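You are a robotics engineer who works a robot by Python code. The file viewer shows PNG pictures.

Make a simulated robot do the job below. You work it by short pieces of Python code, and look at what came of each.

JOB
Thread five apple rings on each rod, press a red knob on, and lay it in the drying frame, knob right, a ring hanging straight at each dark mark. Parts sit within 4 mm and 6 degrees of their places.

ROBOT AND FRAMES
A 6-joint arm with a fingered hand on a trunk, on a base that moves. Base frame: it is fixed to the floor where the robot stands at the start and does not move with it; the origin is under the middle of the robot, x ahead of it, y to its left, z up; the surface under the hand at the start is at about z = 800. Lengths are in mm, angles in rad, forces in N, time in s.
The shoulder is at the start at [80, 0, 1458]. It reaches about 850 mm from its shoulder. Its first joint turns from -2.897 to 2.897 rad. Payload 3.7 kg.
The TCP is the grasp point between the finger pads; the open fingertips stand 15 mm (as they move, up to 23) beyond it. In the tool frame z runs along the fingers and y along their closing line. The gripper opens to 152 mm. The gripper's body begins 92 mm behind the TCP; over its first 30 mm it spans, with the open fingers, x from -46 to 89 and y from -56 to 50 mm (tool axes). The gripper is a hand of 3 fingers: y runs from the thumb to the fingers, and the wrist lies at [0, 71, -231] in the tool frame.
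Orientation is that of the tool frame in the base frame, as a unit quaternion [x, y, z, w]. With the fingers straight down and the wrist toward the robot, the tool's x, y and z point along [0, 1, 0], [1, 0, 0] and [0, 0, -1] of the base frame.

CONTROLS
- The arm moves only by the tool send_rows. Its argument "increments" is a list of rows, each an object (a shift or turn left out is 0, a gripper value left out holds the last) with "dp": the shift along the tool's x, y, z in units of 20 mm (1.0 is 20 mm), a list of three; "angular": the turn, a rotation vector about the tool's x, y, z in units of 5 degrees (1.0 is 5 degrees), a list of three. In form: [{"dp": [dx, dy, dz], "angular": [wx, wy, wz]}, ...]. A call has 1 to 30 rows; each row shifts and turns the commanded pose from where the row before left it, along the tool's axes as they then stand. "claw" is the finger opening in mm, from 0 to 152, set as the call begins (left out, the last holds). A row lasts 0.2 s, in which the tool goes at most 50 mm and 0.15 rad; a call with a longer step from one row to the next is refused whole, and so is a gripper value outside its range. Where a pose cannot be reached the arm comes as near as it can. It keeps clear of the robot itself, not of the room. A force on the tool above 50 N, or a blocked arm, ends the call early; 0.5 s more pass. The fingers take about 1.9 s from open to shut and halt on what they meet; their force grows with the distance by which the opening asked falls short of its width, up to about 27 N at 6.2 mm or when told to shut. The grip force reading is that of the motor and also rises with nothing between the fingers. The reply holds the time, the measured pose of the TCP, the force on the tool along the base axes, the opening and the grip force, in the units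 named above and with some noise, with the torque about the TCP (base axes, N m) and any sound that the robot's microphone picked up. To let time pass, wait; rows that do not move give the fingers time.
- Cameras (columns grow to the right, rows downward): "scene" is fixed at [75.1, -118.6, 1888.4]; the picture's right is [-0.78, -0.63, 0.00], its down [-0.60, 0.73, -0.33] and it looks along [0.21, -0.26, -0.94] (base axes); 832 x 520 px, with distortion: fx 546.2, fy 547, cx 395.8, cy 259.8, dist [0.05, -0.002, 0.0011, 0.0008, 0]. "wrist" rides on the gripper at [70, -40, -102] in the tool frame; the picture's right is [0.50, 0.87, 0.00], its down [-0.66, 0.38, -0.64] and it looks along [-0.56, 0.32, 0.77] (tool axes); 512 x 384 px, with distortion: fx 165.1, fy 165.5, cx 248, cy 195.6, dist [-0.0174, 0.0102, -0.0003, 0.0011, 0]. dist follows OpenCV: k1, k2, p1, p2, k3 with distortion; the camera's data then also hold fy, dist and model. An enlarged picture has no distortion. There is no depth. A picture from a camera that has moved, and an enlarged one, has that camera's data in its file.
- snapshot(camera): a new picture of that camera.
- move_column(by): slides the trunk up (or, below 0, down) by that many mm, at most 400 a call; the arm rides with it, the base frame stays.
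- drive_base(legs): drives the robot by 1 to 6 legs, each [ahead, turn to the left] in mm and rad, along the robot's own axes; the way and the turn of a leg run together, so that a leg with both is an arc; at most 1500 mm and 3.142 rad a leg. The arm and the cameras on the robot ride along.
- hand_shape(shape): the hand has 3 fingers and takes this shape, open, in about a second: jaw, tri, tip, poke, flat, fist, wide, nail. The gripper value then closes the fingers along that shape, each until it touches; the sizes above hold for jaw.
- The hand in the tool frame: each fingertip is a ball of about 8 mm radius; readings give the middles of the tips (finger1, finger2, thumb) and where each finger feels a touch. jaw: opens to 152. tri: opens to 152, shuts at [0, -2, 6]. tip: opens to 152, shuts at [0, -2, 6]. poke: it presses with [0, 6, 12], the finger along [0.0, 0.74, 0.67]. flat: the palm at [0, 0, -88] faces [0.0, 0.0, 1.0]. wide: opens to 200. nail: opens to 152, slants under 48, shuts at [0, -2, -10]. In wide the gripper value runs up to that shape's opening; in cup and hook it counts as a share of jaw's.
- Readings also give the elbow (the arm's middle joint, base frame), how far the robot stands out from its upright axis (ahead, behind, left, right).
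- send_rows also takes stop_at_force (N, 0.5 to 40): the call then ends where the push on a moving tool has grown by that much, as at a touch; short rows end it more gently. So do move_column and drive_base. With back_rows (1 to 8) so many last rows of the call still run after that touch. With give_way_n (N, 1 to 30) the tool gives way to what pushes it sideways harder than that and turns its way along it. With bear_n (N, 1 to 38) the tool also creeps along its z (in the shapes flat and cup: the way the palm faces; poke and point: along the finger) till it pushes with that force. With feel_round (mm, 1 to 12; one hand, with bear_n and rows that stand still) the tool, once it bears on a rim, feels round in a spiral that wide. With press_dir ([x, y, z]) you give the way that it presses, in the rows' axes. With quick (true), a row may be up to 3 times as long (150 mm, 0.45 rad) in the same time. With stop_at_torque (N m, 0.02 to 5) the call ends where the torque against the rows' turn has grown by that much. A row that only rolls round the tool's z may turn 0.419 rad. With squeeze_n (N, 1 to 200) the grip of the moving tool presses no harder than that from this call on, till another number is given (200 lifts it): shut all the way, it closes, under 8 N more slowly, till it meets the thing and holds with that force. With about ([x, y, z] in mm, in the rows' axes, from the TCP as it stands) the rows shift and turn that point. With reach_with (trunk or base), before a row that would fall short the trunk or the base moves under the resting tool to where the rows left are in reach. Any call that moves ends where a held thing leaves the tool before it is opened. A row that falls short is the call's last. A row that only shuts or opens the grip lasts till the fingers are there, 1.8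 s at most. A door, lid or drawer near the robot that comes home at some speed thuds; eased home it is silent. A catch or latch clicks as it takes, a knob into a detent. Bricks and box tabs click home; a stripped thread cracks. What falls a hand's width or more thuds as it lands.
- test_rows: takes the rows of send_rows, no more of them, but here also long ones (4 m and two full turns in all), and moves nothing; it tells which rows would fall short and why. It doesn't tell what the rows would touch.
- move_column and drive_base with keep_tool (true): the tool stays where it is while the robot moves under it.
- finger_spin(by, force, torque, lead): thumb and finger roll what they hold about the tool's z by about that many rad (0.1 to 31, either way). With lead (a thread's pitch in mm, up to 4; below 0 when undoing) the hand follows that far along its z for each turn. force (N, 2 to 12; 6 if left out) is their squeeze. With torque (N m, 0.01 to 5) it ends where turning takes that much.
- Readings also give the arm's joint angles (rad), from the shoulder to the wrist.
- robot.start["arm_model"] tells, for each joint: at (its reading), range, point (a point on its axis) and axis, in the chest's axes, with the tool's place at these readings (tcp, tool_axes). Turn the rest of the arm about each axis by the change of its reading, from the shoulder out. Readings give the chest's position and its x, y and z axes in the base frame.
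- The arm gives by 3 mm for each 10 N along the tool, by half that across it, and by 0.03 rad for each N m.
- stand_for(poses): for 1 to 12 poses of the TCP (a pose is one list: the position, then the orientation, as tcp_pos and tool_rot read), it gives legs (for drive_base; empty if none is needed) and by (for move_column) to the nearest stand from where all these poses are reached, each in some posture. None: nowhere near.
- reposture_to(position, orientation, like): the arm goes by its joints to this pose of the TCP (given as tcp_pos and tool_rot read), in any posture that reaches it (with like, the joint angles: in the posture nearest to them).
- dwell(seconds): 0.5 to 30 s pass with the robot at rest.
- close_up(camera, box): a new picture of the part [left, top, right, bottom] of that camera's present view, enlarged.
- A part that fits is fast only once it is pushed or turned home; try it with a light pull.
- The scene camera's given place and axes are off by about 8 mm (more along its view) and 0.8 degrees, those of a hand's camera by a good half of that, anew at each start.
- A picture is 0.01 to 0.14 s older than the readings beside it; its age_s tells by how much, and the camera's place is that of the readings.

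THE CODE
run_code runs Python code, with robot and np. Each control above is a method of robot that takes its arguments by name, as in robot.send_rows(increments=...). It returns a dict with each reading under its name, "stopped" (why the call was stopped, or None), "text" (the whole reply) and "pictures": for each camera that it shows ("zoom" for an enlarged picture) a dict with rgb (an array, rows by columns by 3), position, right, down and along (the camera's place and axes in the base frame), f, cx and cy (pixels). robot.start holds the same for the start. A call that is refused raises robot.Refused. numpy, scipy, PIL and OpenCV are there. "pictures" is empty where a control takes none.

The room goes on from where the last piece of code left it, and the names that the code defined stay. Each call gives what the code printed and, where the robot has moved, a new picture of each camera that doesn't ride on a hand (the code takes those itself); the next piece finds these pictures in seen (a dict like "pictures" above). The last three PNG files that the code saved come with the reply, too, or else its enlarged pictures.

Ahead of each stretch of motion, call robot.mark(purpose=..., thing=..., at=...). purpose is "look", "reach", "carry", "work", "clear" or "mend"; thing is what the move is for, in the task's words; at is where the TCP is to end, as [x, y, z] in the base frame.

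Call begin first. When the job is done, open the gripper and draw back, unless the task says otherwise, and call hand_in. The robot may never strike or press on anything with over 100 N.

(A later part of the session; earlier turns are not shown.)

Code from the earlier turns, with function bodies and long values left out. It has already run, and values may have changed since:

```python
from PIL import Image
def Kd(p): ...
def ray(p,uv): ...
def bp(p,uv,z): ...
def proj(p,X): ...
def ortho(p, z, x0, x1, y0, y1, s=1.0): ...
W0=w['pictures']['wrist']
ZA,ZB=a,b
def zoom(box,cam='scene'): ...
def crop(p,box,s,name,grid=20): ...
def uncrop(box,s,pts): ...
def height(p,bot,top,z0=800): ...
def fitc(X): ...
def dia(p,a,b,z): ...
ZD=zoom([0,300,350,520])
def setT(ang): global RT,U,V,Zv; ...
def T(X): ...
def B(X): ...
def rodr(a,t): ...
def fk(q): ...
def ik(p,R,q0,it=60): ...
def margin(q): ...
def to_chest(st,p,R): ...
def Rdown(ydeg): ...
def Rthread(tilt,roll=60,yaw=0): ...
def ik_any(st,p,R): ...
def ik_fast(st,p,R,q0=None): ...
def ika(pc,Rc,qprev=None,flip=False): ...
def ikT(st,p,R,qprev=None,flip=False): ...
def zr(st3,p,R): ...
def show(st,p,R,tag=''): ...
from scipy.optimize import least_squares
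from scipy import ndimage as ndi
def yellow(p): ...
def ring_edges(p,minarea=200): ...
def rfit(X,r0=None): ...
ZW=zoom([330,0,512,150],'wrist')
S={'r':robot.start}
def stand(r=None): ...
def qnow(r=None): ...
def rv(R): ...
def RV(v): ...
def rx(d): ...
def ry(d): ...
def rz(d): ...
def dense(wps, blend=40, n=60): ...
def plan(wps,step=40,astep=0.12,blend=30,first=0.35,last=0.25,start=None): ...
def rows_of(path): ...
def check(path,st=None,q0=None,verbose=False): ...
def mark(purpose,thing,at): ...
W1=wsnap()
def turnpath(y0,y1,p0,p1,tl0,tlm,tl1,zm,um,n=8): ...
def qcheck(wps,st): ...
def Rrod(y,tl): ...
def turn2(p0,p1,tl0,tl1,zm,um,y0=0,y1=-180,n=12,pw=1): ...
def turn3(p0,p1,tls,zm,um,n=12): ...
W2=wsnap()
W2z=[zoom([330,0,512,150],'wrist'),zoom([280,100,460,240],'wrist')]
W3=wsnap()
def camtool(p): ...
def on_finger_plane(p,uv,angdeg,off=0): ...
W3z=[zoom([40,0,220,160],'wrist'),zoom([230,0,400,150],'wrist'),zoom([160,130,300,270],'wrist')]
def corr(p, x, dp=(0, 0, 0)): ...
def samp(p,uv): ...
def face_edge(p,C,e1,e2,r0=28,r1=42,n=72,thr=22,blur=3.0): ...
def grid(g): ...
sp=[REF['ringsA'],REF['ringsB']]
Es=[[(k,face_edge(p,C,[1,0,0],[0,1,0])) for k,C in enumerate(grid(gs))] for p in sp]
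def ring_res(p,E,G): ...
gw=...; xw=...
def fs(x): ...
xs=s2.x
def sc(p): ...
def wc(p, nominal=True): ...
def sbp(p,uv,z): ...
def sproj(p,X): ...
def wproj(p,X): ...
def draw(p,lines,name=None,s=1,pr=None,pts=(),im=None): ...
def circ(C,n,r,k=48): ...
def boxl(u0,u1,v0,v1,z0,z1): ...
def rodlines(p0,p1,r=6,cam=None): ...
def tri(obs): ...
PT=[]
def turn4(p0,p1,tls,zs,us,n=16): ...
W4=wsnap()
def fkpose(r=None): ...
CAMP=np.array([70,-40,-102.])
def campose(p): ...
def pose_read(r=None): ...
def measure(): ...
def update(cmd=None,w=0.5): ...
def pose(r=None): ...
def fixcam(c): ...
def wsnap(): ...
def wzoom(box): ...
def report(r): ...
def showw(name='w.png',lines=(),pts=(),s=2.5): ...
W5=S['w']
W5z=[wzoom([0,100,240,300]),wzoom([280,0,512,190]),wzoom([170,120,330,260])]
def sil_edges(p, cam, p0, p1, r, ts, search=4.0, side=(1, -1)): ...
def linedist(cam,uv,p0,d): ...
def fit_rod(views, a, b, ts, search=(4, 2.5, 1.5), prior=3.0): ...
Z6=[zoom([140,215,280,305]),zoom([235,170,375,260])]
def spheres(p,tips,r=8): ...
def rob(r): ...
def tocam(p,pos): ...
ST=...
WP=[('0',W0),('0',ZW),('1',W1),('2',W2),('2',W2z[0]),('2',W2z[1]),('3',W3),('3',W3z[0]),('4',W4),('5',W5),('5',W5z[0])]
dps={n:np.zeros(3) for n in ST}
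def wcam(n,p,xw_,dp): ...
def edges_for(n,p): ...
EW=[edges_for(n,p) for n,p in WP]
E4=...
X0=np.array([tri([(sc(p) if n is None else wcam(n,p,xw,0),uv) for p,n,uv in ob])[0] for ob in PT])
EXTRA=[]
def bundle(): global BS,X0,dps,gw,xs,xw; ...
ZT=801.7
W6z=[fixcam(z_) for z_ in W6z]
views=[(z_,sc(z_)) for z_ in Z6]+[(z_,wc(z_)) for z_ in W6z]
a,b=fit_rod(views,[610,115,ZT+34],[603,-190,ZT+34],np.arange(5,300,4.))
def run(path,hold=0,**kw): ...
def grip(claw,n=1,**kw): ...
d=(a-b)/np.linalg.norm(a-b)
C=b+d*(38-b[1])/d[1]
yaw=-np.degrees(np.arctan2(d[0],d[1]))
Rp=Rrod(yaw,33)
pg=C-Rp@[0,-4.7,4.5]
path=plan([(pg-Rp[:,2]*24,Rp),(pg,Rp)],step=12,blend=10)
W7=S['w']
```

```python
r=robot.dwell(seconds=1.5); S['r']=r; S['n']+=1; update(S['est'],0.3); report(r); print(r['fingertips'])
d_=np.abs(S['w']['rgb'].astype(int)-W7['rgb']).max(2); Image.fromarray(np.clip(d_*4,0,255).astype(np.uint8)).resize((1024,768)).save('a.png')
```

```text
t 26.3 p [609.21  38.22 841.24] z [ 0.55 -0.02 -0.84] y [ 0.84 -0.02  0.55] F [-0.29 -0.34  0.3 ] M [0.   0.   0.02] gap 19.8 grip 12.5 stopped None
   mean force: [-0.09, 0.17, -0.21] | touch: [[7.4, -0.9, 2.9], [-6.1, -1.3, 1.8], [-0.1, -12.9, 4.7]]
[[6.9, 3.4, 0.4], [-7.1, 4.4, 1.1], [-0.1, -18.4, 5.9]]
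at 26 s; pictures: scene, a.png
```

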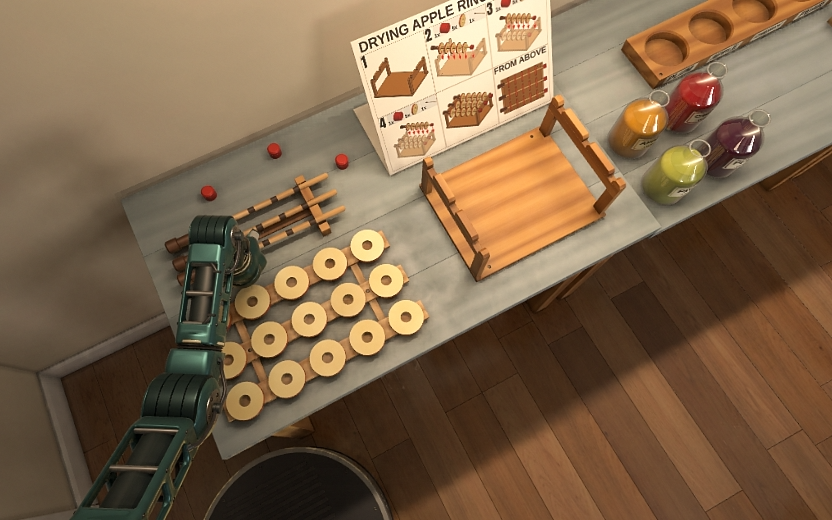

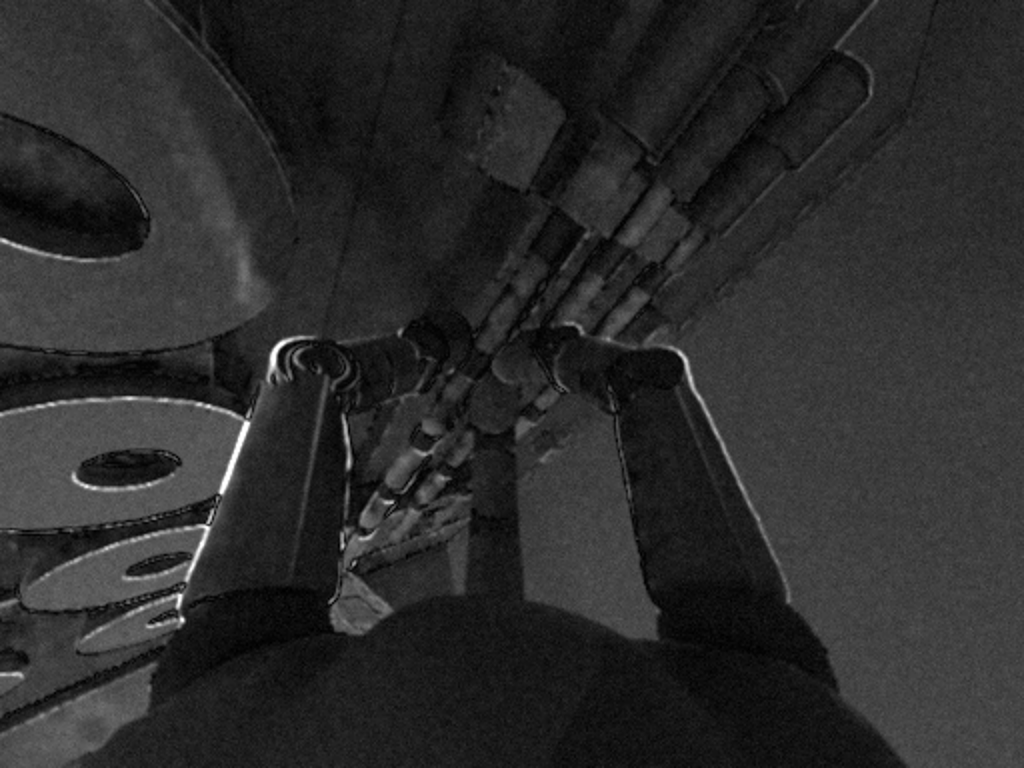

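```python
p0,R0=pose()
w_=turn4(p0+[-4,0,34],[592,15,868],[42,52,40,8,0],[0,8,10,10,0],[0,-5,-18,-15,0])
path=plan([(p0+[0,0,15],R0)]+w_,blend=20,astep=0.14,first=0.25); q=check(path)
mark('carry','rod',path[-1][0])
r=run(path); print(r['fingertips']); showw()
W8=S['w']
Z8=[zoom([120,215,260,305]),zoom([235,170,375,260])]
Image.fromarray(np.vstack([z_['rgb'] for z_ in Z8])).save('a.png')
```

```text
rows 29 margin 0.17 at (2, [31, 36, 67, -1, -105, -32]) elbow z 1023 min elbow bend 0.79 max dq 0.17 end q [ 34.  39.  64.  23. -69. 144.]
t 32.5 p [592.28  15.03 868.27] z [-0.  0. -1.] y [-1. -0.  0.] F [-0.09 -0.04 -0.9 ] M [-0.    0.01  0.02] gap 19.8 grip 12.3 stopped None
   touch: [[6.4, -1.8, 2.0], [-5.8, -0.2, 1.4], [0.7, -12.9, 5.0]]
   err [0.8  0.1  0.76] [0.1  0.21 0.27]
[[6.9, 3.4, 0.4], [-7.1, 4.4, 1.1], [-0.1, -18.4, 5.9]]
at 32 s; pictures: scene, w.png, a.png
```

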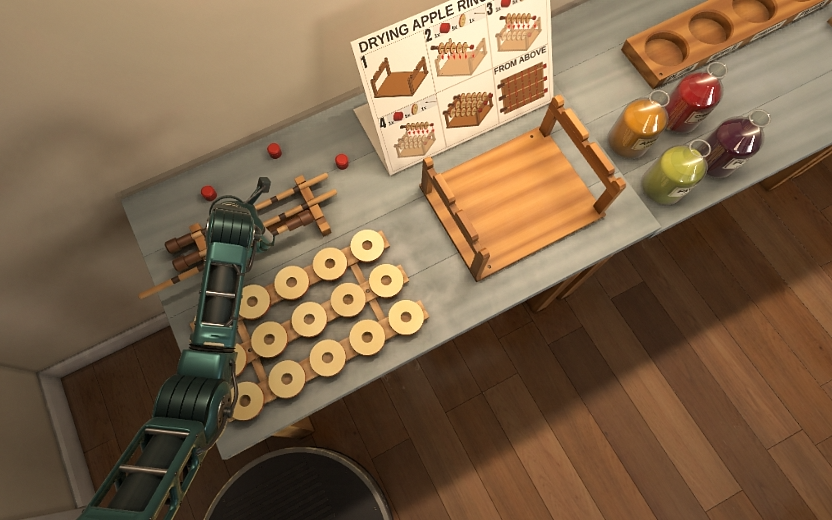

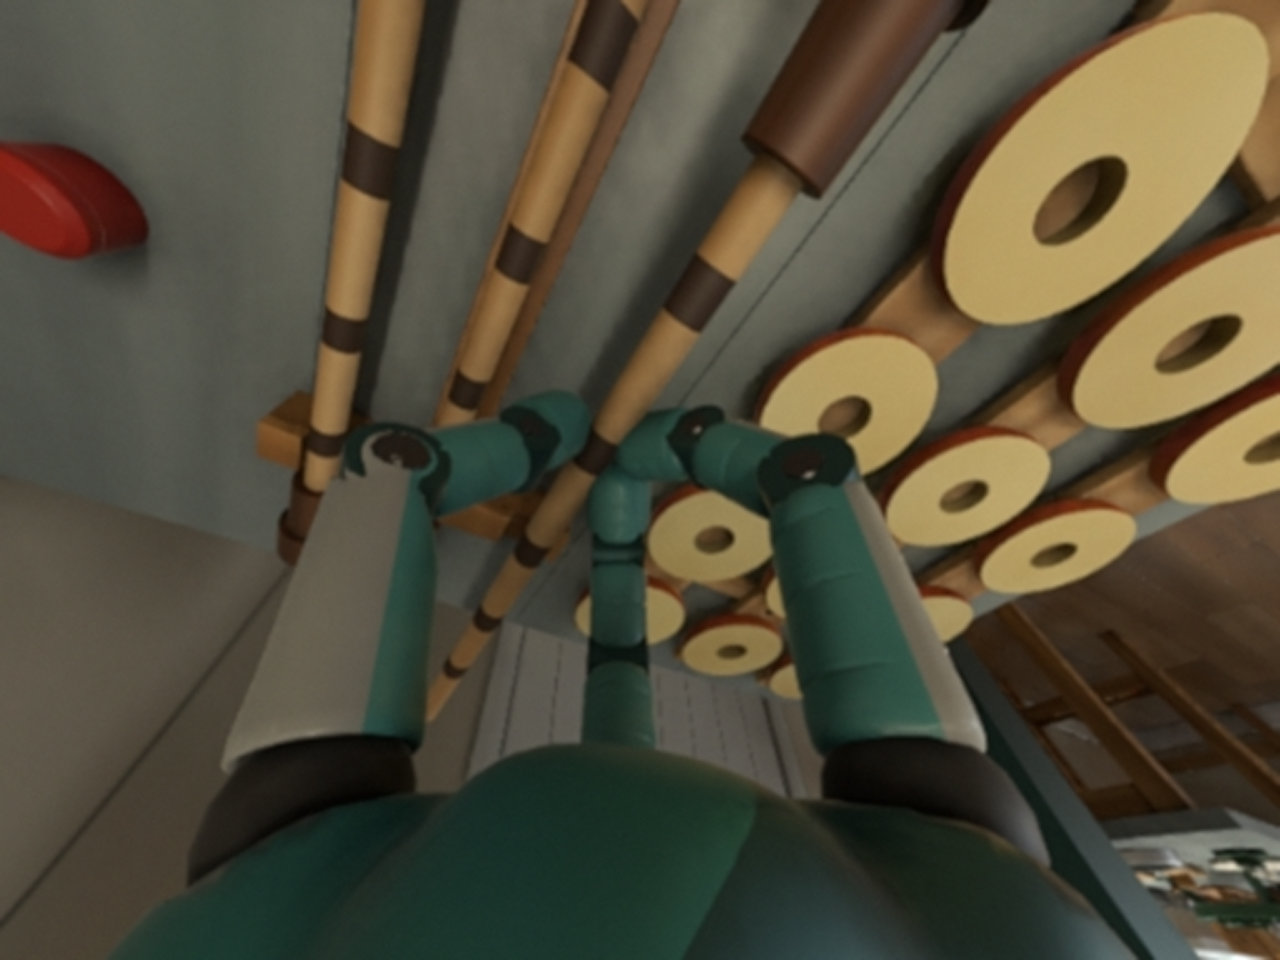

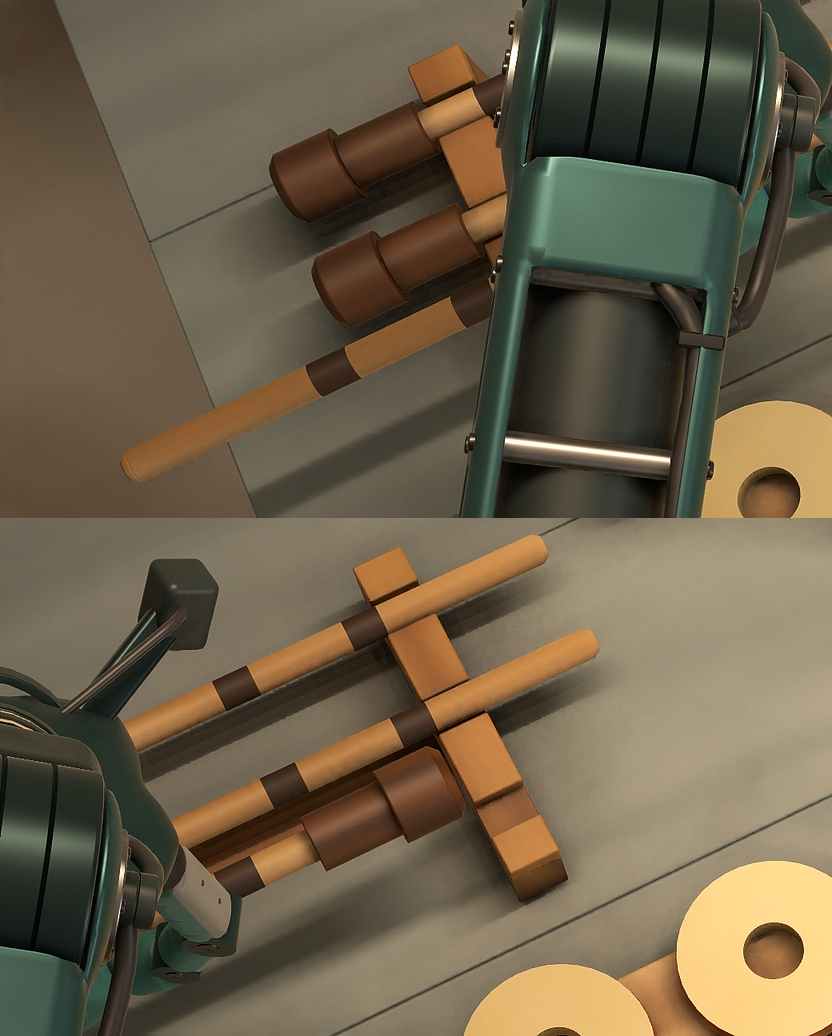

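```python
W8z=[wzoom([290,0,512,200]),wzoom([230,150,460,290]),wzoom([220,0,390,180]),wzoom([160,170,260,300]),wzoom([90,0,280,230])]
def addstop(n,pics,sig=0.6):
    ST[n]=(pose()[0].copy(),pose()[1].copy(),sig); dps[n]=np.zeros(3)
    for p in pics: WP.append((n,p)); EW.append(edges_for(n,p))
addstop('8',[W8]+W8z[:2]); bundle()
S['est']=(S['est'][0]+dps['8'],S['est'][1]); W8z=[fixcam(z_) for z_ in W8z]
p0,R0=pose(); C=p0+R0@[0,-7,3.5]; print(C)
views=[(z_,sc(z_)) for z_ in Z8]+[(z_,wc(z_)) for z_ in W8z[2:4]]
a,b=fit_rod(views,C+[0,-75,0],C+[0,225,0],np.arange(3,298,3.))
ims=[draw(z_,rodlines(a,b,6,wc(z_))) for z_ in W8z[2:4]]; im2=[draw(z_,rodlines(a,b,6,sc(z_)),s=1) for z_ in Z8]
Image.fromarray(np.hstack(ims)).save('a.png');Image.fromarray(np.hstack(im2)).save('b.png')
```

```text
grid [418.81 -23.8   -0.19 823.92] [0.35 0.34 0.05 0.71] 
wrist [-0.13  3.93 -0.85] [ 0.11 -0.36  0.1 ] [0.33 0.54 0.54] 
scene [-5.94  2.25  0.11] [ 0.3   0.53 -0.41] 
rod [597.12 828.08] in tool [-0.76 -6.53 10.  ]
{'0': [0.6, 0.2, 0.3], '1': [0.6, -0.3, -0.3], '2': [0.1, 0.4, -0.1], '3': [-0.2, -0.9, -0.8], '4': [-0.1, -0.2, -0.5], '5': [-0.5, 0.7, 0.1], '8': [-0.4, -0.1, 0.7]}
[[ 573.44  115.25  802.86]
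 [ 574.17   95.86  801.82]
 [ 574.84  115.42  822.68]
 [ 574.33   95.85  823.46]
 [ 573.81 -124.56  801.42]
 [ 573.74 -144.29  801.38]
 [ 574.06 -125.07  822.56]
 [ 574.27 -144.31  822.07]]
[598.91  14.98 865.47]
  rod fit [600.01 -60.02 865.92] [597.94 239.98 868.9 ] n [117, 40, 46, 146] inl 0.67
at 32 s; pictures: a.png, b.png
```

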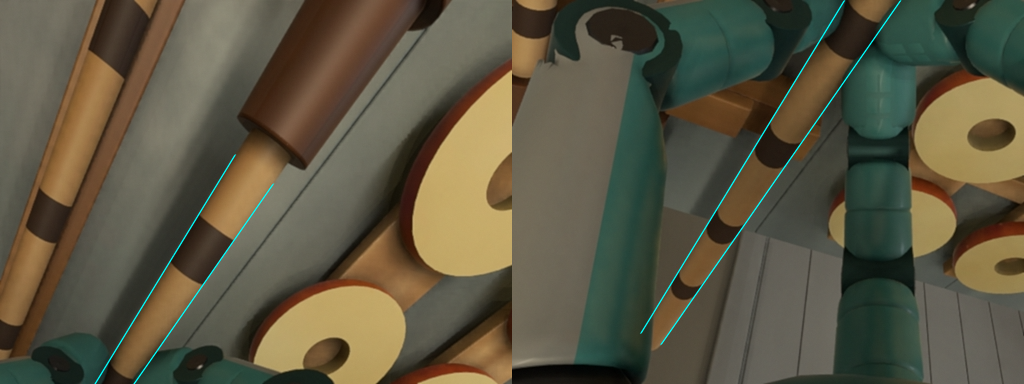

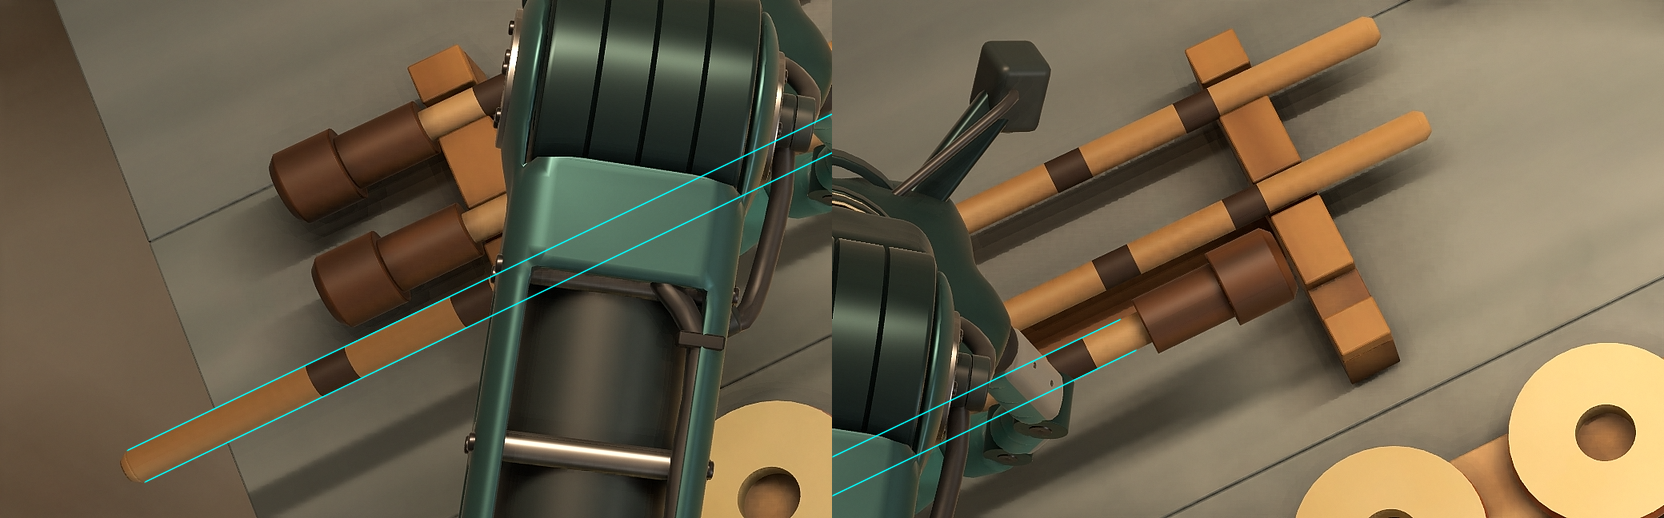

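```python
def profile(p,cam,a,b,vs,r=6,lat=(-2,0,2)):
    a=np.array(a,float);b=np.array(b,float); d=(b-a)/np.linalg.norm(b-a); o=T(cam['position'])
    w=(o-a)-((o-a)@d)*d; w/=np.linalg.norm(w); n=np.cross(d,w); C=a+np.outer((vs-a[1])/d[1],d); cs=[];ok=np.ones(len(vs),bool); H,W_=p['rgb'].shape[:2]
    for l in lat:
        X=B(C+w*np.sqrt(r*r-l*l)+n*l); uv=proj(cam,X); cs.append(samp(p,uv))
        ok&=(uv>0).all(1)&(uv[:,0]<W_-1)&(uv[:,1]<H-1)&((X-cam['position'])@cam['along']>15)
    return np.mean(cs,0),ok
def marks(p,cam,a,b,v0,v1):
    vs=np.arange(v0,v1,0.1); c,ok=profile(p,cam,a,b,vs); R_=c[:,0]; out=[]
    g=ndi.gaussian_filter1d(R_,3,order=1)*10
    dn=[i for i in range(20,len(g)-20) if ok[i] and g[i]==g[i-20:i+20].min() and g[i]<-12]
    up=[i for i in range(20,len(g)-20) if ok[i] and g[i]==g[i-20:i+20].max() and g[i]>12]
    for i in dn:
        for j in up:
            if 115<j-i<165 and (c[i+25:j-25,0]>c[i+25:j-25,1]).all(): out.append((round((vs[i]+vs[j])/2,1),round((j-i)/10,1)))
    return [tuple(map(float,o)) for o in out]
def axial(cam,uv,a,b):
    d=(b-a)/np.linalg.norm(b-a); o=T(cam['position']); out=[]
    for v in T(ray(cam,uv)):
        s=np.linalg.lstsq(np.c_[d,-v],o-a,rcond=None)[0]; P=a+d*s[0]; out.append((P[1],np.linalg.norm(o+v*s[1]-P)))
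    return np.array(out)
for p,c in views: print(marks(p,c,a,b,-80,260))
im1=crop(Z8[0],[100,420,200,500],7,'a.png',10); im2=crop(Z8[1],[290,215,480,365],5,'b.png',10)
```

```text
[(117.6, 14.0), (169.5, 14.0)]
[(-39.1, 12.5)]
[(-38.1, 13.8)]
[(13.8, 13.8), (65.6, 13.7), (117.5, 13.7), (169.5, 13.5)]
at 32 s; pictures: a.png, b.png
```

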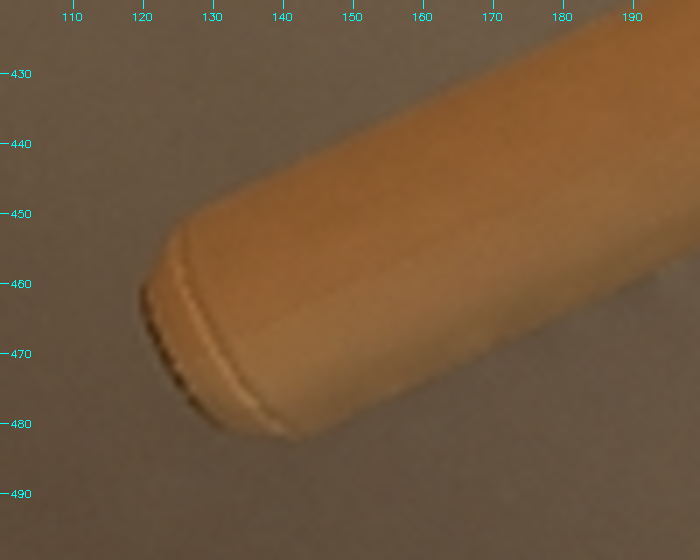

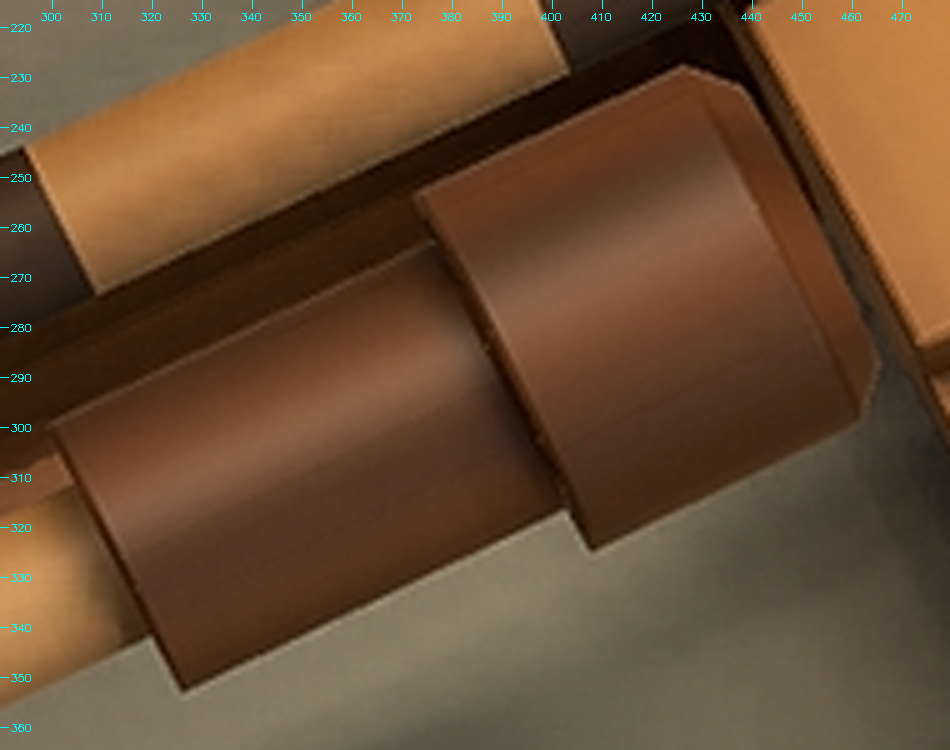

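```python
print('tip',axial(sc(Z8[0]),uncrop([100,420],7,[[190,215],[298,440],[141,287],[222,430]]),a,b))
print('handle',axial(sc(Z8[1]),uncrop([290,215],5,[[683,65],[860,417],[743,87],[880,365],[415,195],[593,552],[50,427],[184,692]]),a,b))
ZT=801.8
print('left bar',sbp(ZA,[[275,118],[323,96],[407,426],[456,403]],ZT+27.5))
print('right bar',sbp(ZB,[[365,204],[403,187],[493,455],[533,436]],ZT+27.5))
print('slot R',sbp(Z8[1],uncrop([380,150],3,[[336,508],[482,440]]),ZT+27.5),sbp(Z8[1],[[477,289],[521,267]],ZT+27.5))
print('slot L',sbp(ZA,uncrop([200,280],4,[[768,438],[962,346],[705,293],[888,208]]),ZT+27.5))
print('left edge',sbp(ZD,[[375,0],[522,375]],ZT))
for u in (643.5,688.5):
    vw=[(z_,sc(z_)) for z_ in Z8]+[(W8z[4],wc(W8z[4]))]
    a2,b2=fit_rod(vw,[u,115,ZT+28],[u,-190,ZT+28],np.arange(3,298,3.)); print([marks(p,c,a2,b2,-150,110) for p,c in vw])
```

```text
tip [[240.06   5.95]
 [240.74   5.89]
 [243.6    3.87]
 [243.54   3.9 ]]
handle [[-117.3    14.04]
 [-117.45   13.52]
 [-120.4    10.86]
 [-120.34   10.83]
 [ -96.45   13.89]
 [ -96.42   13.94]
 [ -66.52   10.24]
 [ -66.55   10.38]]
left bar [[713.39 114.47 829.3 ]
 [713.3   94.83 829.3 ]
 [574.13 115.08 829.3 ]
 [573.91  95.66 829.3 ]]
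right bar [[ 713.43 -125.79  829.3 ]
 [ 713.15 -144.8   829.3 ]
 [ 573.7  -124.85  829.3 ]
 [ 573.58 -144.39  829.3 ]]
slot R [[ 589.45 -124.95  829.3 ]
 [ 589.21 -144.42  829.3 ]] [[ 602.6  -125.27  829.3 ]
 [ 602.95 -143.19  829.3 ]]
slot L [[590.27 114.89 829.3 ]
 [590.17  95.55 829.3 ]
 [606.31 114.89 829.3 ]
 [606.1   96.64 829.3 ]]
left edge [[604.78 227.48 801.8 ]
 [260.21 228.89 801.8 ]]
  rod fit [644.76 115.   828.39] [ 643.41 -190.    829.06] n [33, 117, 90] inl 0.66
[[], [(-118.6, 14.0), (-66.6, 14.0)], [(-14.3, 13.7), (37.8, 13.6)]]
  rod fit [688.9  115.   828.59] [ 687.76 -190.    828.86] n [42, 114, 106] inl 0.68
[[(90.2, 11.9)], [(-118.7, 14.0), (-66.8, 13.9), (-3.1, 12.3)], [(-14.4, 13.8), (37.6, 13.7), (89.7, 13.5)]]
at 32 s; pictures: none, as the robot has not moved
```

```python
def rot_between(d0,d1):
    c=np.cross(d0,d1); s=np.linalg.norm(c)
    return np.eye(3) if s<1e-9 else RV(c/s*np.arctan2(s,d0@d1))
def unit(x): x=np.array(x,float); return x/np.linalg.norm(x)
def onv(a,b,v): return a+(b-a)*(v-a[1])/(b[1]-a[1])
p0,R0=pose(); Hd=onv(a,b,-120.4); d0=unit(b-a)
def place_rev(Hd,d0,uh,us):
    p0,R0=pose()
    H1=np.array([uh,-122.8,ZT+14.0]); Sl=np.array([us,95.5,ZT+27.8]); d1=unit(Sl-H1); Q=rot_between(d0,d1)
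    return H1+Q@(p0-Hd),Q@R0,H1,d1
p1,R1,H1,d1=place_rev(Hd,d0,606,597.9)
print(p1,H1+d1*364)
path=plan([(p1+[0,1.5,16],R1),(p1,R1)],step=12,blend=8,last=0.3); check(path)
mark('carry','rod',p1)
r=run(path,stop_at_force=3); showw()
```

```text
[593.43  11.84 826.65] [592.53 240.23 838.75]
rows 6 margin 0.51 at (1, [34, 39, 62, 24, -69, 143]) elbow z 1078 min elbow bend 0.84 max dq 0.08 end q [ 35.  42.  48.  29. -61. 136.]
t 34.7 p [593.92  11.57 826.51] z [-0.01  0.05 -1.  ] y [-1.   -0.04  0.01] F [0.04 0.67 1.1 ] M [-0.   -0.02 -0.02] gap 19.8 grip 12.1 stopped None
   touch: [[6.7, -1.1, 1.8], [-5.6, -1.5, 2.0], [-0.7, -12.3, 5.2]]
   err [ 1.4  -0.78 -0.39] [-0.19  0.14  0.03]
at 35 s; pictures: scene, w.png
```

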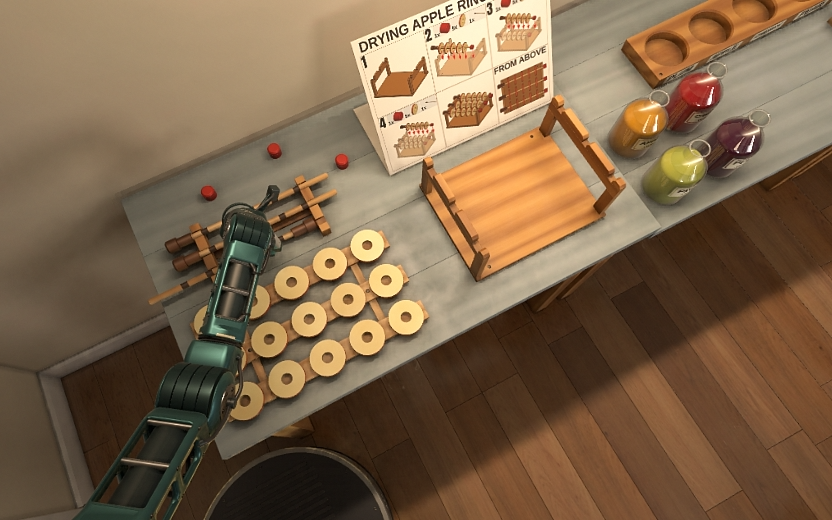

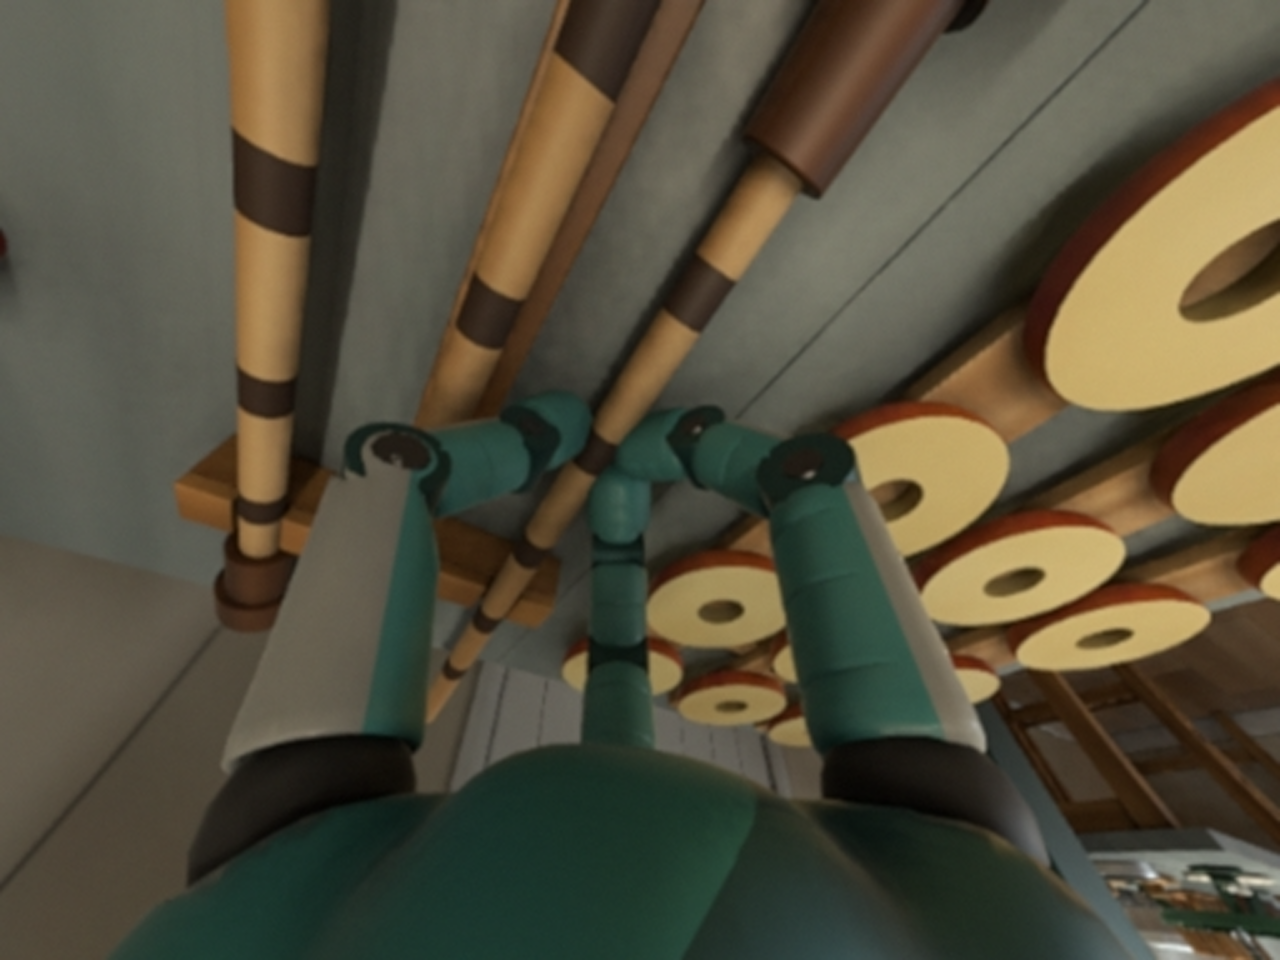

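```python
G=grid(gw); print(G[10:15]); ZR_MID=gw[3]-4
st3=stand()[:3]
def ringpose(k,y=180,off=8,tilt=0):
    R=Rdown(y); return np.array([G[k][0]-off,G[k][1],ZR_MID+5.5]),R
def thread_pose(v,tilt=17,du=0,dz=1.5,line=None):
    a_,b_=line or (H1,H1+d1*364); C=onv(a_,b_,v)+[du,0,dz]; d=unit(b_-a_)
    R=Rthread(tilt,60,np.degrees(np.arctan2(-d[0],d[1]))); return C-R@[0,0,5.0],R
for z in (1200,1230,1260,1290,1322):
    st=(*st3,z); o=[]
    for k in range(15):
        m=qcheck([ringpose(k)],st); m2=qcheck([(ringpose(k)[0]+[0,0,55],ringpose(k)[1])],st); o.append(f'{min(m[0],m2[0]):.2f}/{m[1]:.1f}')
    print(z,'thr',[tuple(map(float,qcheck([thread_pose(v,t)],st))) for v,t in ((265,17),(180,17),(262,3.7))],'\n   ',o)
```

```text
[[ 505.37  147.91  823.92]
 [ 505.09   61.91  823.92]
 [ 504.81  -24.09  823.92]
 [ 504.53 -110.09  823.92]
 [ 504.24 -196.09  823.92]]
1200 thr [(0.47, 1.33), (0.61, 1.44), (0.36, 1.1)] 
    ['-0.20/2.5', '-0.16/2.3', '-0.08/2.0', '0.02/1.7', '0.17/1.2', '-0.06/2.3', '-0.01/2.1', '0.06/1.9', '0.17/1.5', '0.35/1.0', '0.10/2.0', '0.15/1.9', '0.24/1.6', '0.36/1.2', '-9.00/0.0']
1230 thr [(0.38, 1.23), (0.52, 1.34), (0.24, 0.95)] 
    ['-0.07/2.5', '-0.06/2.3', '-0.01/2.0', '0.08/1.6', '0.23/1.1', '0.06/2.3', '0.08/2.1', '0.14/1.8', '0.24/1.4', '0.41/0.9', '0.14/2.0', '0.24/1.8', '0.31/1.5', '0.43/1.1', '-9.00/0.0']
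1260 thr [(0.28, 1.1), (0.43, 1.22), (0.08, 0.75)] 
    ['0.03/2.4', '0.04/2.2', '0.07/1.9', '0.15/1.6', '0.30/1.1', '0.17/2.2', '0.18/2.0', '0.22/1.7', '0.31/1.4', '0.49/0.8', '0.17/1.9', '0.33/1.7', '0.39/1.5', '0.51/1.1', '-9.00/0.0']
1290 thr [(0.16, 0.95), (0.31, 1.08), (-9.0, 0.0)] 
    ['0.10/2.3', '0.14/2.1', '0.16/1.8', '0.23/1.5', '0.37/1.0', '0.26/2.1', '0.28/1.9', '0.30/1.7', '0.39/1.3', '0.57/0.6', '0.20/1.8', '0.37/1.7', '0.47/1.4', '0.58/0.9', '-9.00/0.0']
1322 thr [(0.0, 0.72), (0.16, 0.89), (-9.0, 0.0)] 
    ['0.19/2.2', '0.25/2.0', '0.25/1.8', '0.31/1.4', '0.46/0.8', '0.31/2.0', '0.38/1.8', '0.40/1.6', '0.47/1.2', '-9.00/0.0', '0.23/1.8', '0.41/1.6', '0.56/1.3', '0.68/0.8', '-9.00/0.0']
at 35 s; pictures: none, as the robot has not moved
```

```python
def hand_spheres(opening,held=None):
    rho=opening/2+8; K=62+(rho-29)*0.27; D=rho+14-(rho-29)*0.15; out=[]
    for a_ in (30,150,270):
        e=np.array([np.cos(np.radians(a_)),np.sin(np.radians(a_)),0])
        for r_,z_,s_ in ((rho,6,9.5),(D,-10,11),((D+K)/2,-25,11),(K,-40,12),((K+45)/2,-64,12),(45,-88,13)): out.append([*(e*r_+[0,0,z_]),s_])
    out+=[[0,0,-118,50],[0,20,-165,45],[0,71,-231,62],[76,-44,-110,20]]
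    if held=='ring': out+=[[31*np.cos(t),31*np.sin(t),5,4.5] for t in np.arange(16)*np.pi/8]
    if held=='knob': out+=[[0,0,10,15]]
    return np.array(out)
def sd_box(P,u0,u1,v0,v1,z0,z1):
    q=np.maximum(np.array([u0,v0,z0])-P,P-np.array([u1,v1,z1])); return np.linalg.norm(np.maximum(q,0),axis=1)+np.minimum(q.max(1),0)
def sd_cyl(P,a,b,r):
    a=np.array(a,float);b=np.array(b,float);L=np.linalg.norm(b-a);d=(b-a)/L;t=(P-a)@d;rad=np.linalg.norm(P-a-np.outer(t,d),axis=1)
    q=np.c_[rad-r,np.abs(t-L/2)-L/2]; return np.linalg.norm(np.maximum(q,0),axis=1)+np.minimum(q.max(1),0)
OBS={'table':('b',258,858,-775,228,ZT-30,ZT),'barL':('b',574,713,95,115,ZT,ZT+28),'barR':('b',574,713,-145,-125,ZT,ZT+28),'wall':('b',858,900,-1500,900,0,2000),
     'card':('b',635,830,-750,-318,ZT,ZT+330),'railL':('b',340,580,-392,-370,ZT,ZT+118),'railR':('b',340,580,-692,-670,ZT,ZT+118),
     'rod2':('c',[644,172,ZT+28],[644,-192,ZT+28],6),'h2':('c',[644,172,ZT+28],[644,118,ZT+28],14),'rod3':('c',[688.5,172,ZT+28],[688.5,-192,ZT+28],6),'h3':('c',[688.5,172,ZT+28],[688.5,118,ZT+28],14),
     'work':('c',H1,H1+d1*364,6)}
for k in range(15): OBS[f'ring{k}']=('c',G[k]-[0,0,8],G[k],35)
for i in range(3): OBS[f'slat{i}']=('b',G[5*i+2][0]-19,G[5*i+2][0]+19,-238,190,ZT,ZT+14)
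def clear(path,opening,held=None,skip=(),top=4,sub=3):
    Hs=hand_spheres(opening,held); best={}
    for i in range(len(path)-1):
      for t in np.arange(sub+ (i==len(path)-2))/sub:
        p=path[i][0]*(1-t)+path[i+1][0]*t; R=path[i][1]@RV(t*rv(path[i][1].T@path[i+1][1]))
        P=p+Hs[:,:3]@R.T
        for n,o in OBS.items():
            if n in skip: continue
            d=(sd_box(P,*o[1:]) if o[0]=='b' else sd_cyl(P,*o[1:]))-Hs[:,3]; j=np.argmin(d)
            if n not in best or d[j]<best[n][0]: best[n]=(round(float(d[j]),1),i,int(j))
    print('  clear',sorted(best.items(),key=lambda x:x[1][0])[:top])
p0,R0=pose(); pr_,Rr=ringpose(10)
mark('clear','rod',p0+[0,0,30])
r=grip(36)
path=plan([(p0+[0,0,35],R0),(pr_+[0,0,30+92],Rr)],blend=30); check(path); clear(path,40,skip=('work',)); clear(path[3:],96)
```

```text
t 36.0 p [594.12  11.44 826.3 ] z [-0.01  0.05 -1.  ] y [-1.   -0.04  0.01] F [ 0.57 -0.3  -1.4 ] M [ 0.01 -0.01  0.03] gap 36.4 grip 0.0 stopped None
   mean force: [-0.14, 0.14, -0.03]
   tips [[23.7, 12.8, 6.4], [-24.0, 14.2, 6.0], [-0.3, -25.2, 5.6]]
rows 8 margin 0.16 at (8, [25, 20, 117, 16, -99, 163]) elbow z 1013 min elbow bend 0.83 max dq 0.28 end q [ 25.  20. 117.  16. -99. 163.]
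  clear [('rod2', (-7.1, 0, 13)), ('table', (7.8, 0, 0)), ('ring12', (25.2, 0, 1)), ('ring11', (25.4, 0, 7))]
  clear [('rod2', (35.1, 0, 12)), ('work', (41.1, 0, 12)), ('ring12', (42.6, 0, 0)), ('ring11', (47.1, 0, 6))]
at 36 s; pictures: scene
```

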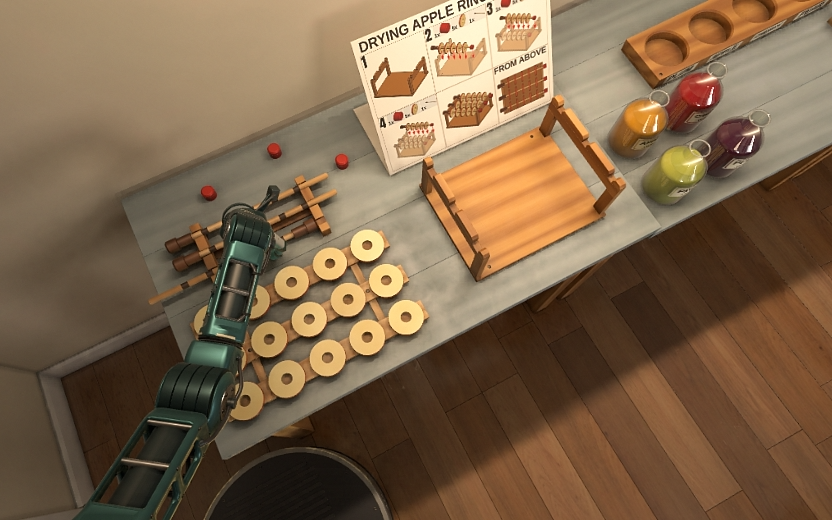

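```python
def column(by,**kw):
    p,R=pose(); z0=S['r']['trunk travel left (down, up)'][1]
    r=robot.move_column(by=float(by),**kw); S['r']=r
    dz=0 if kw.get('keep_tool') else z0-r['trunk travel left (down, up)'][1]
    S['n']=2; update((p+[0,0,dz],R),0.5); report(r); print('   stand',np.round(stand(),2)); return r
p0,R0=pose()
run(plan([(p0+[0,0,32],R0)],step=25,first=0.6,last=0.9))
mark('reach','apple ring',pr_)
path=plan([(pr_+[0,0,26+90],Rr)],step=32); check(path)
run(path,claw=96)
column(-90); showw()
Z9=[zoom([120,225,260,315]),zoom([235,170,375,260])]
Image.fromarray(np.vstack([z_['rgb'] for z_ in Z9])).save('a.png')
```

```text
t 36.9 p [593.57  10.96 858.77] z [-0.01  0.05 -1.  ] y [-1.   -0.03  0.  ] F [0.66 0.5  0.6 ] M [0.03 0.01 0.04] gap 36.1 grip 0.1 stopped None
   err [-1.57 -1.37  1.36] [-0.04 -0.08 -0.1 ]
rows 9 margin 0.17 at (9, [25, 19, 116, 16, -98, 162]) elbow z 1011 min elbow bend 0.98 max dq 0.18 end q [ 25.  19. 116.  16. -98. 162.]
t 39.1 p [497.14 148.09 941.68] z [ 0.    0.01 -1.  ] y [-1.  0. -0.] F [ 0.8  -0.09 -0.5 ] M [-0.04  0.01  0.01] gap 95.8 grip 0.1 stopped None
   err [-0.65  0.5   0.75] [ 0.41 -0.01 -0.18]
t 40.7 p [496.87 148.41 852.1 ] z [ 0.    0.01 -1.  ] y [-1.  0. -0.] F [-1.21 -0.74 -0.7 ] M [ 0.02 -0.03 -0.01] gap 95.8 grip 0.1 stopped None
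   stand [  25.53  300.99   -0.01 1233.2 ]
at 41 s; pictures: scene, w.png, a.png
```

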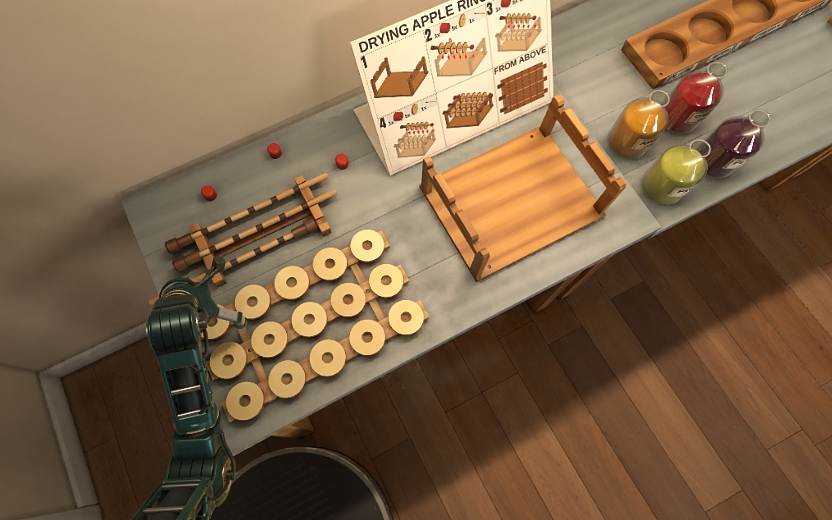

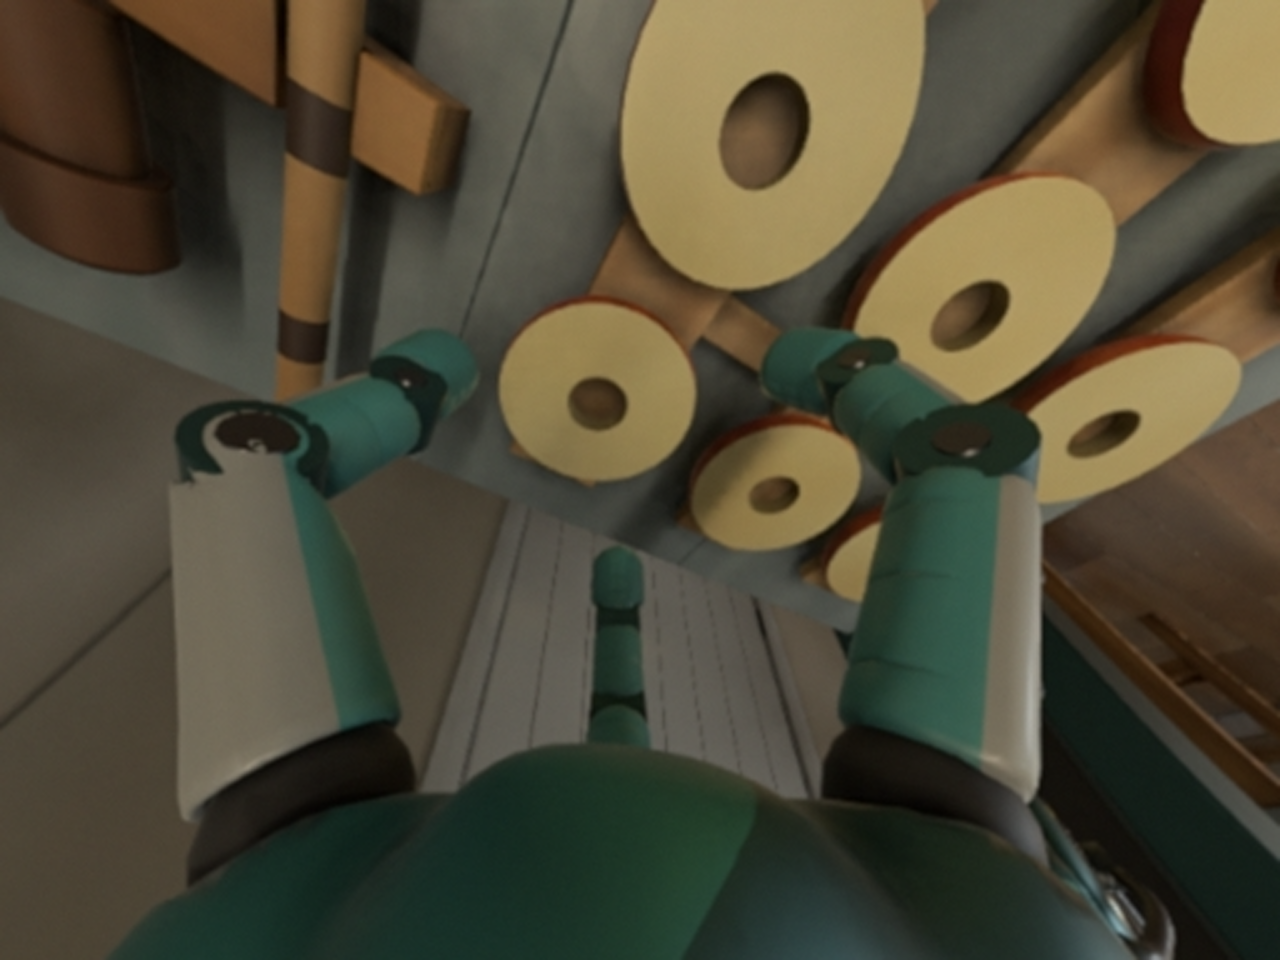

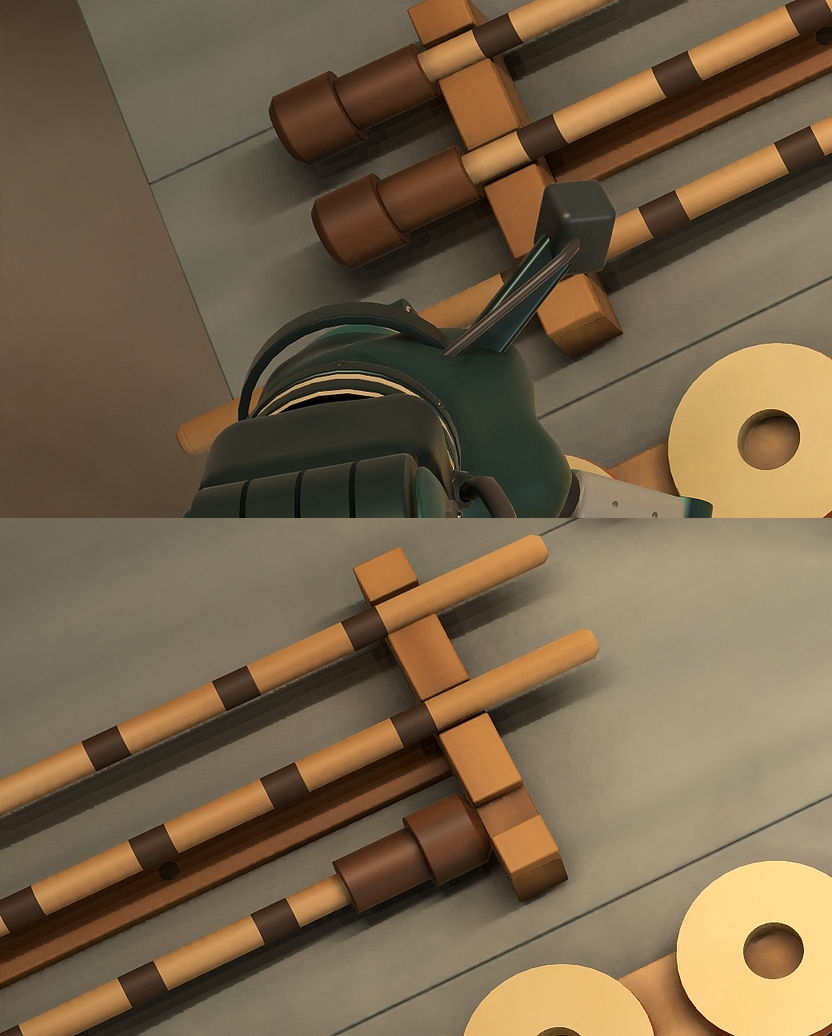

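```python
W9z=[wzoom([170,0,400,200]),wzoom([60,0,230,170])]
addstop('9',[S['w'],W9z[0]]); bundle(); S['est']=(S['est'][0]+dps['9'],S['est'][1]); W9z=[fixcam(z_) for z_ in W9z]
G=grid(gw); ZR_MID=gw[3]-4
views=[(z_,sc(z_)) for z_ in Z9]+[(W9z[1],wc(W9z[1]))]
a,b=fit_rod(views,H1+d1*55,H1+d1*360,np.arange(3,303,2.),prior=1.5)
print([marks(p,c,a,b,-80,260) for p,c in views]); print('tip',onv(a,b,240),'handle',onv(a,b,-123),'bar',onv(a,b,95.5))
ims=[draw(z_,rodlines(a,b,6,c)) for z_,c in views]
Image.fromarray(ims[0]).save('a.png');Image.fromarray(ims[2]).save('b.png')
```

```text
grid [418.88 -23.8   -0.19 823.9 ] [0.29 0.26 0.05 0.69] 
wrist [-0.08  3.93 -0.81] [ 0.1  -0.36  0.1 ] [0.27 0.52 0.51] 
scene [-5.98  2.21  0.15] [ 0.3   0.53 -0.41] 
rod [597.17 828.1 ] in tool [-0.77 -6.49 10.01]
{'0': [0.6, 0.2, 0.3], '1': [0.6, -0.3, -0.3], '2': [0.1, 0.4, -0.1], '3': [-0.2, -0.9, -0.8], '4': [-0.1, -0.2, -0.5], '5': [-0.5, 0.7, 0.1], '8': [-0.2, -0.1, 0.7], '9': [-0.2, -0.0, 0.0]}
[[ 573.51  115.25  802.86]
 [ 574.24   95.86  801.82]
 [ 574.9   115.42  822.7 ]
 [ 574.39   95.86  823.47]
 [ 573.88 -124.56  801.39]
 [ 573.81 -144.29  801.35]
 [ 574.13 -125.07  822.54]
 [ 574.34 -144.3   822.05]]
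  rod fit [601.55 -67.95 818.23] [593.75 236.24 836.71] n [189, 111, 98] inl 0.81
[[(10.2, 13.9), (62.1, 13.9), (86.7, 12.3), (88.7, 16.3), (107.7, 14.0), (193.7, 15.1), (202.6, 16.4), (203.7, 14.1)], [(-41.7, 13.9), (10.2, 13.9)], [(114.2, 14.0), (166.4, 13.9)]]
tip [593.65 240.   836.94] handle [ 602.96 -123.    814.89] bar [597.36  95.5  828.16]
at 41 s; pictures: a.png, b.png
```

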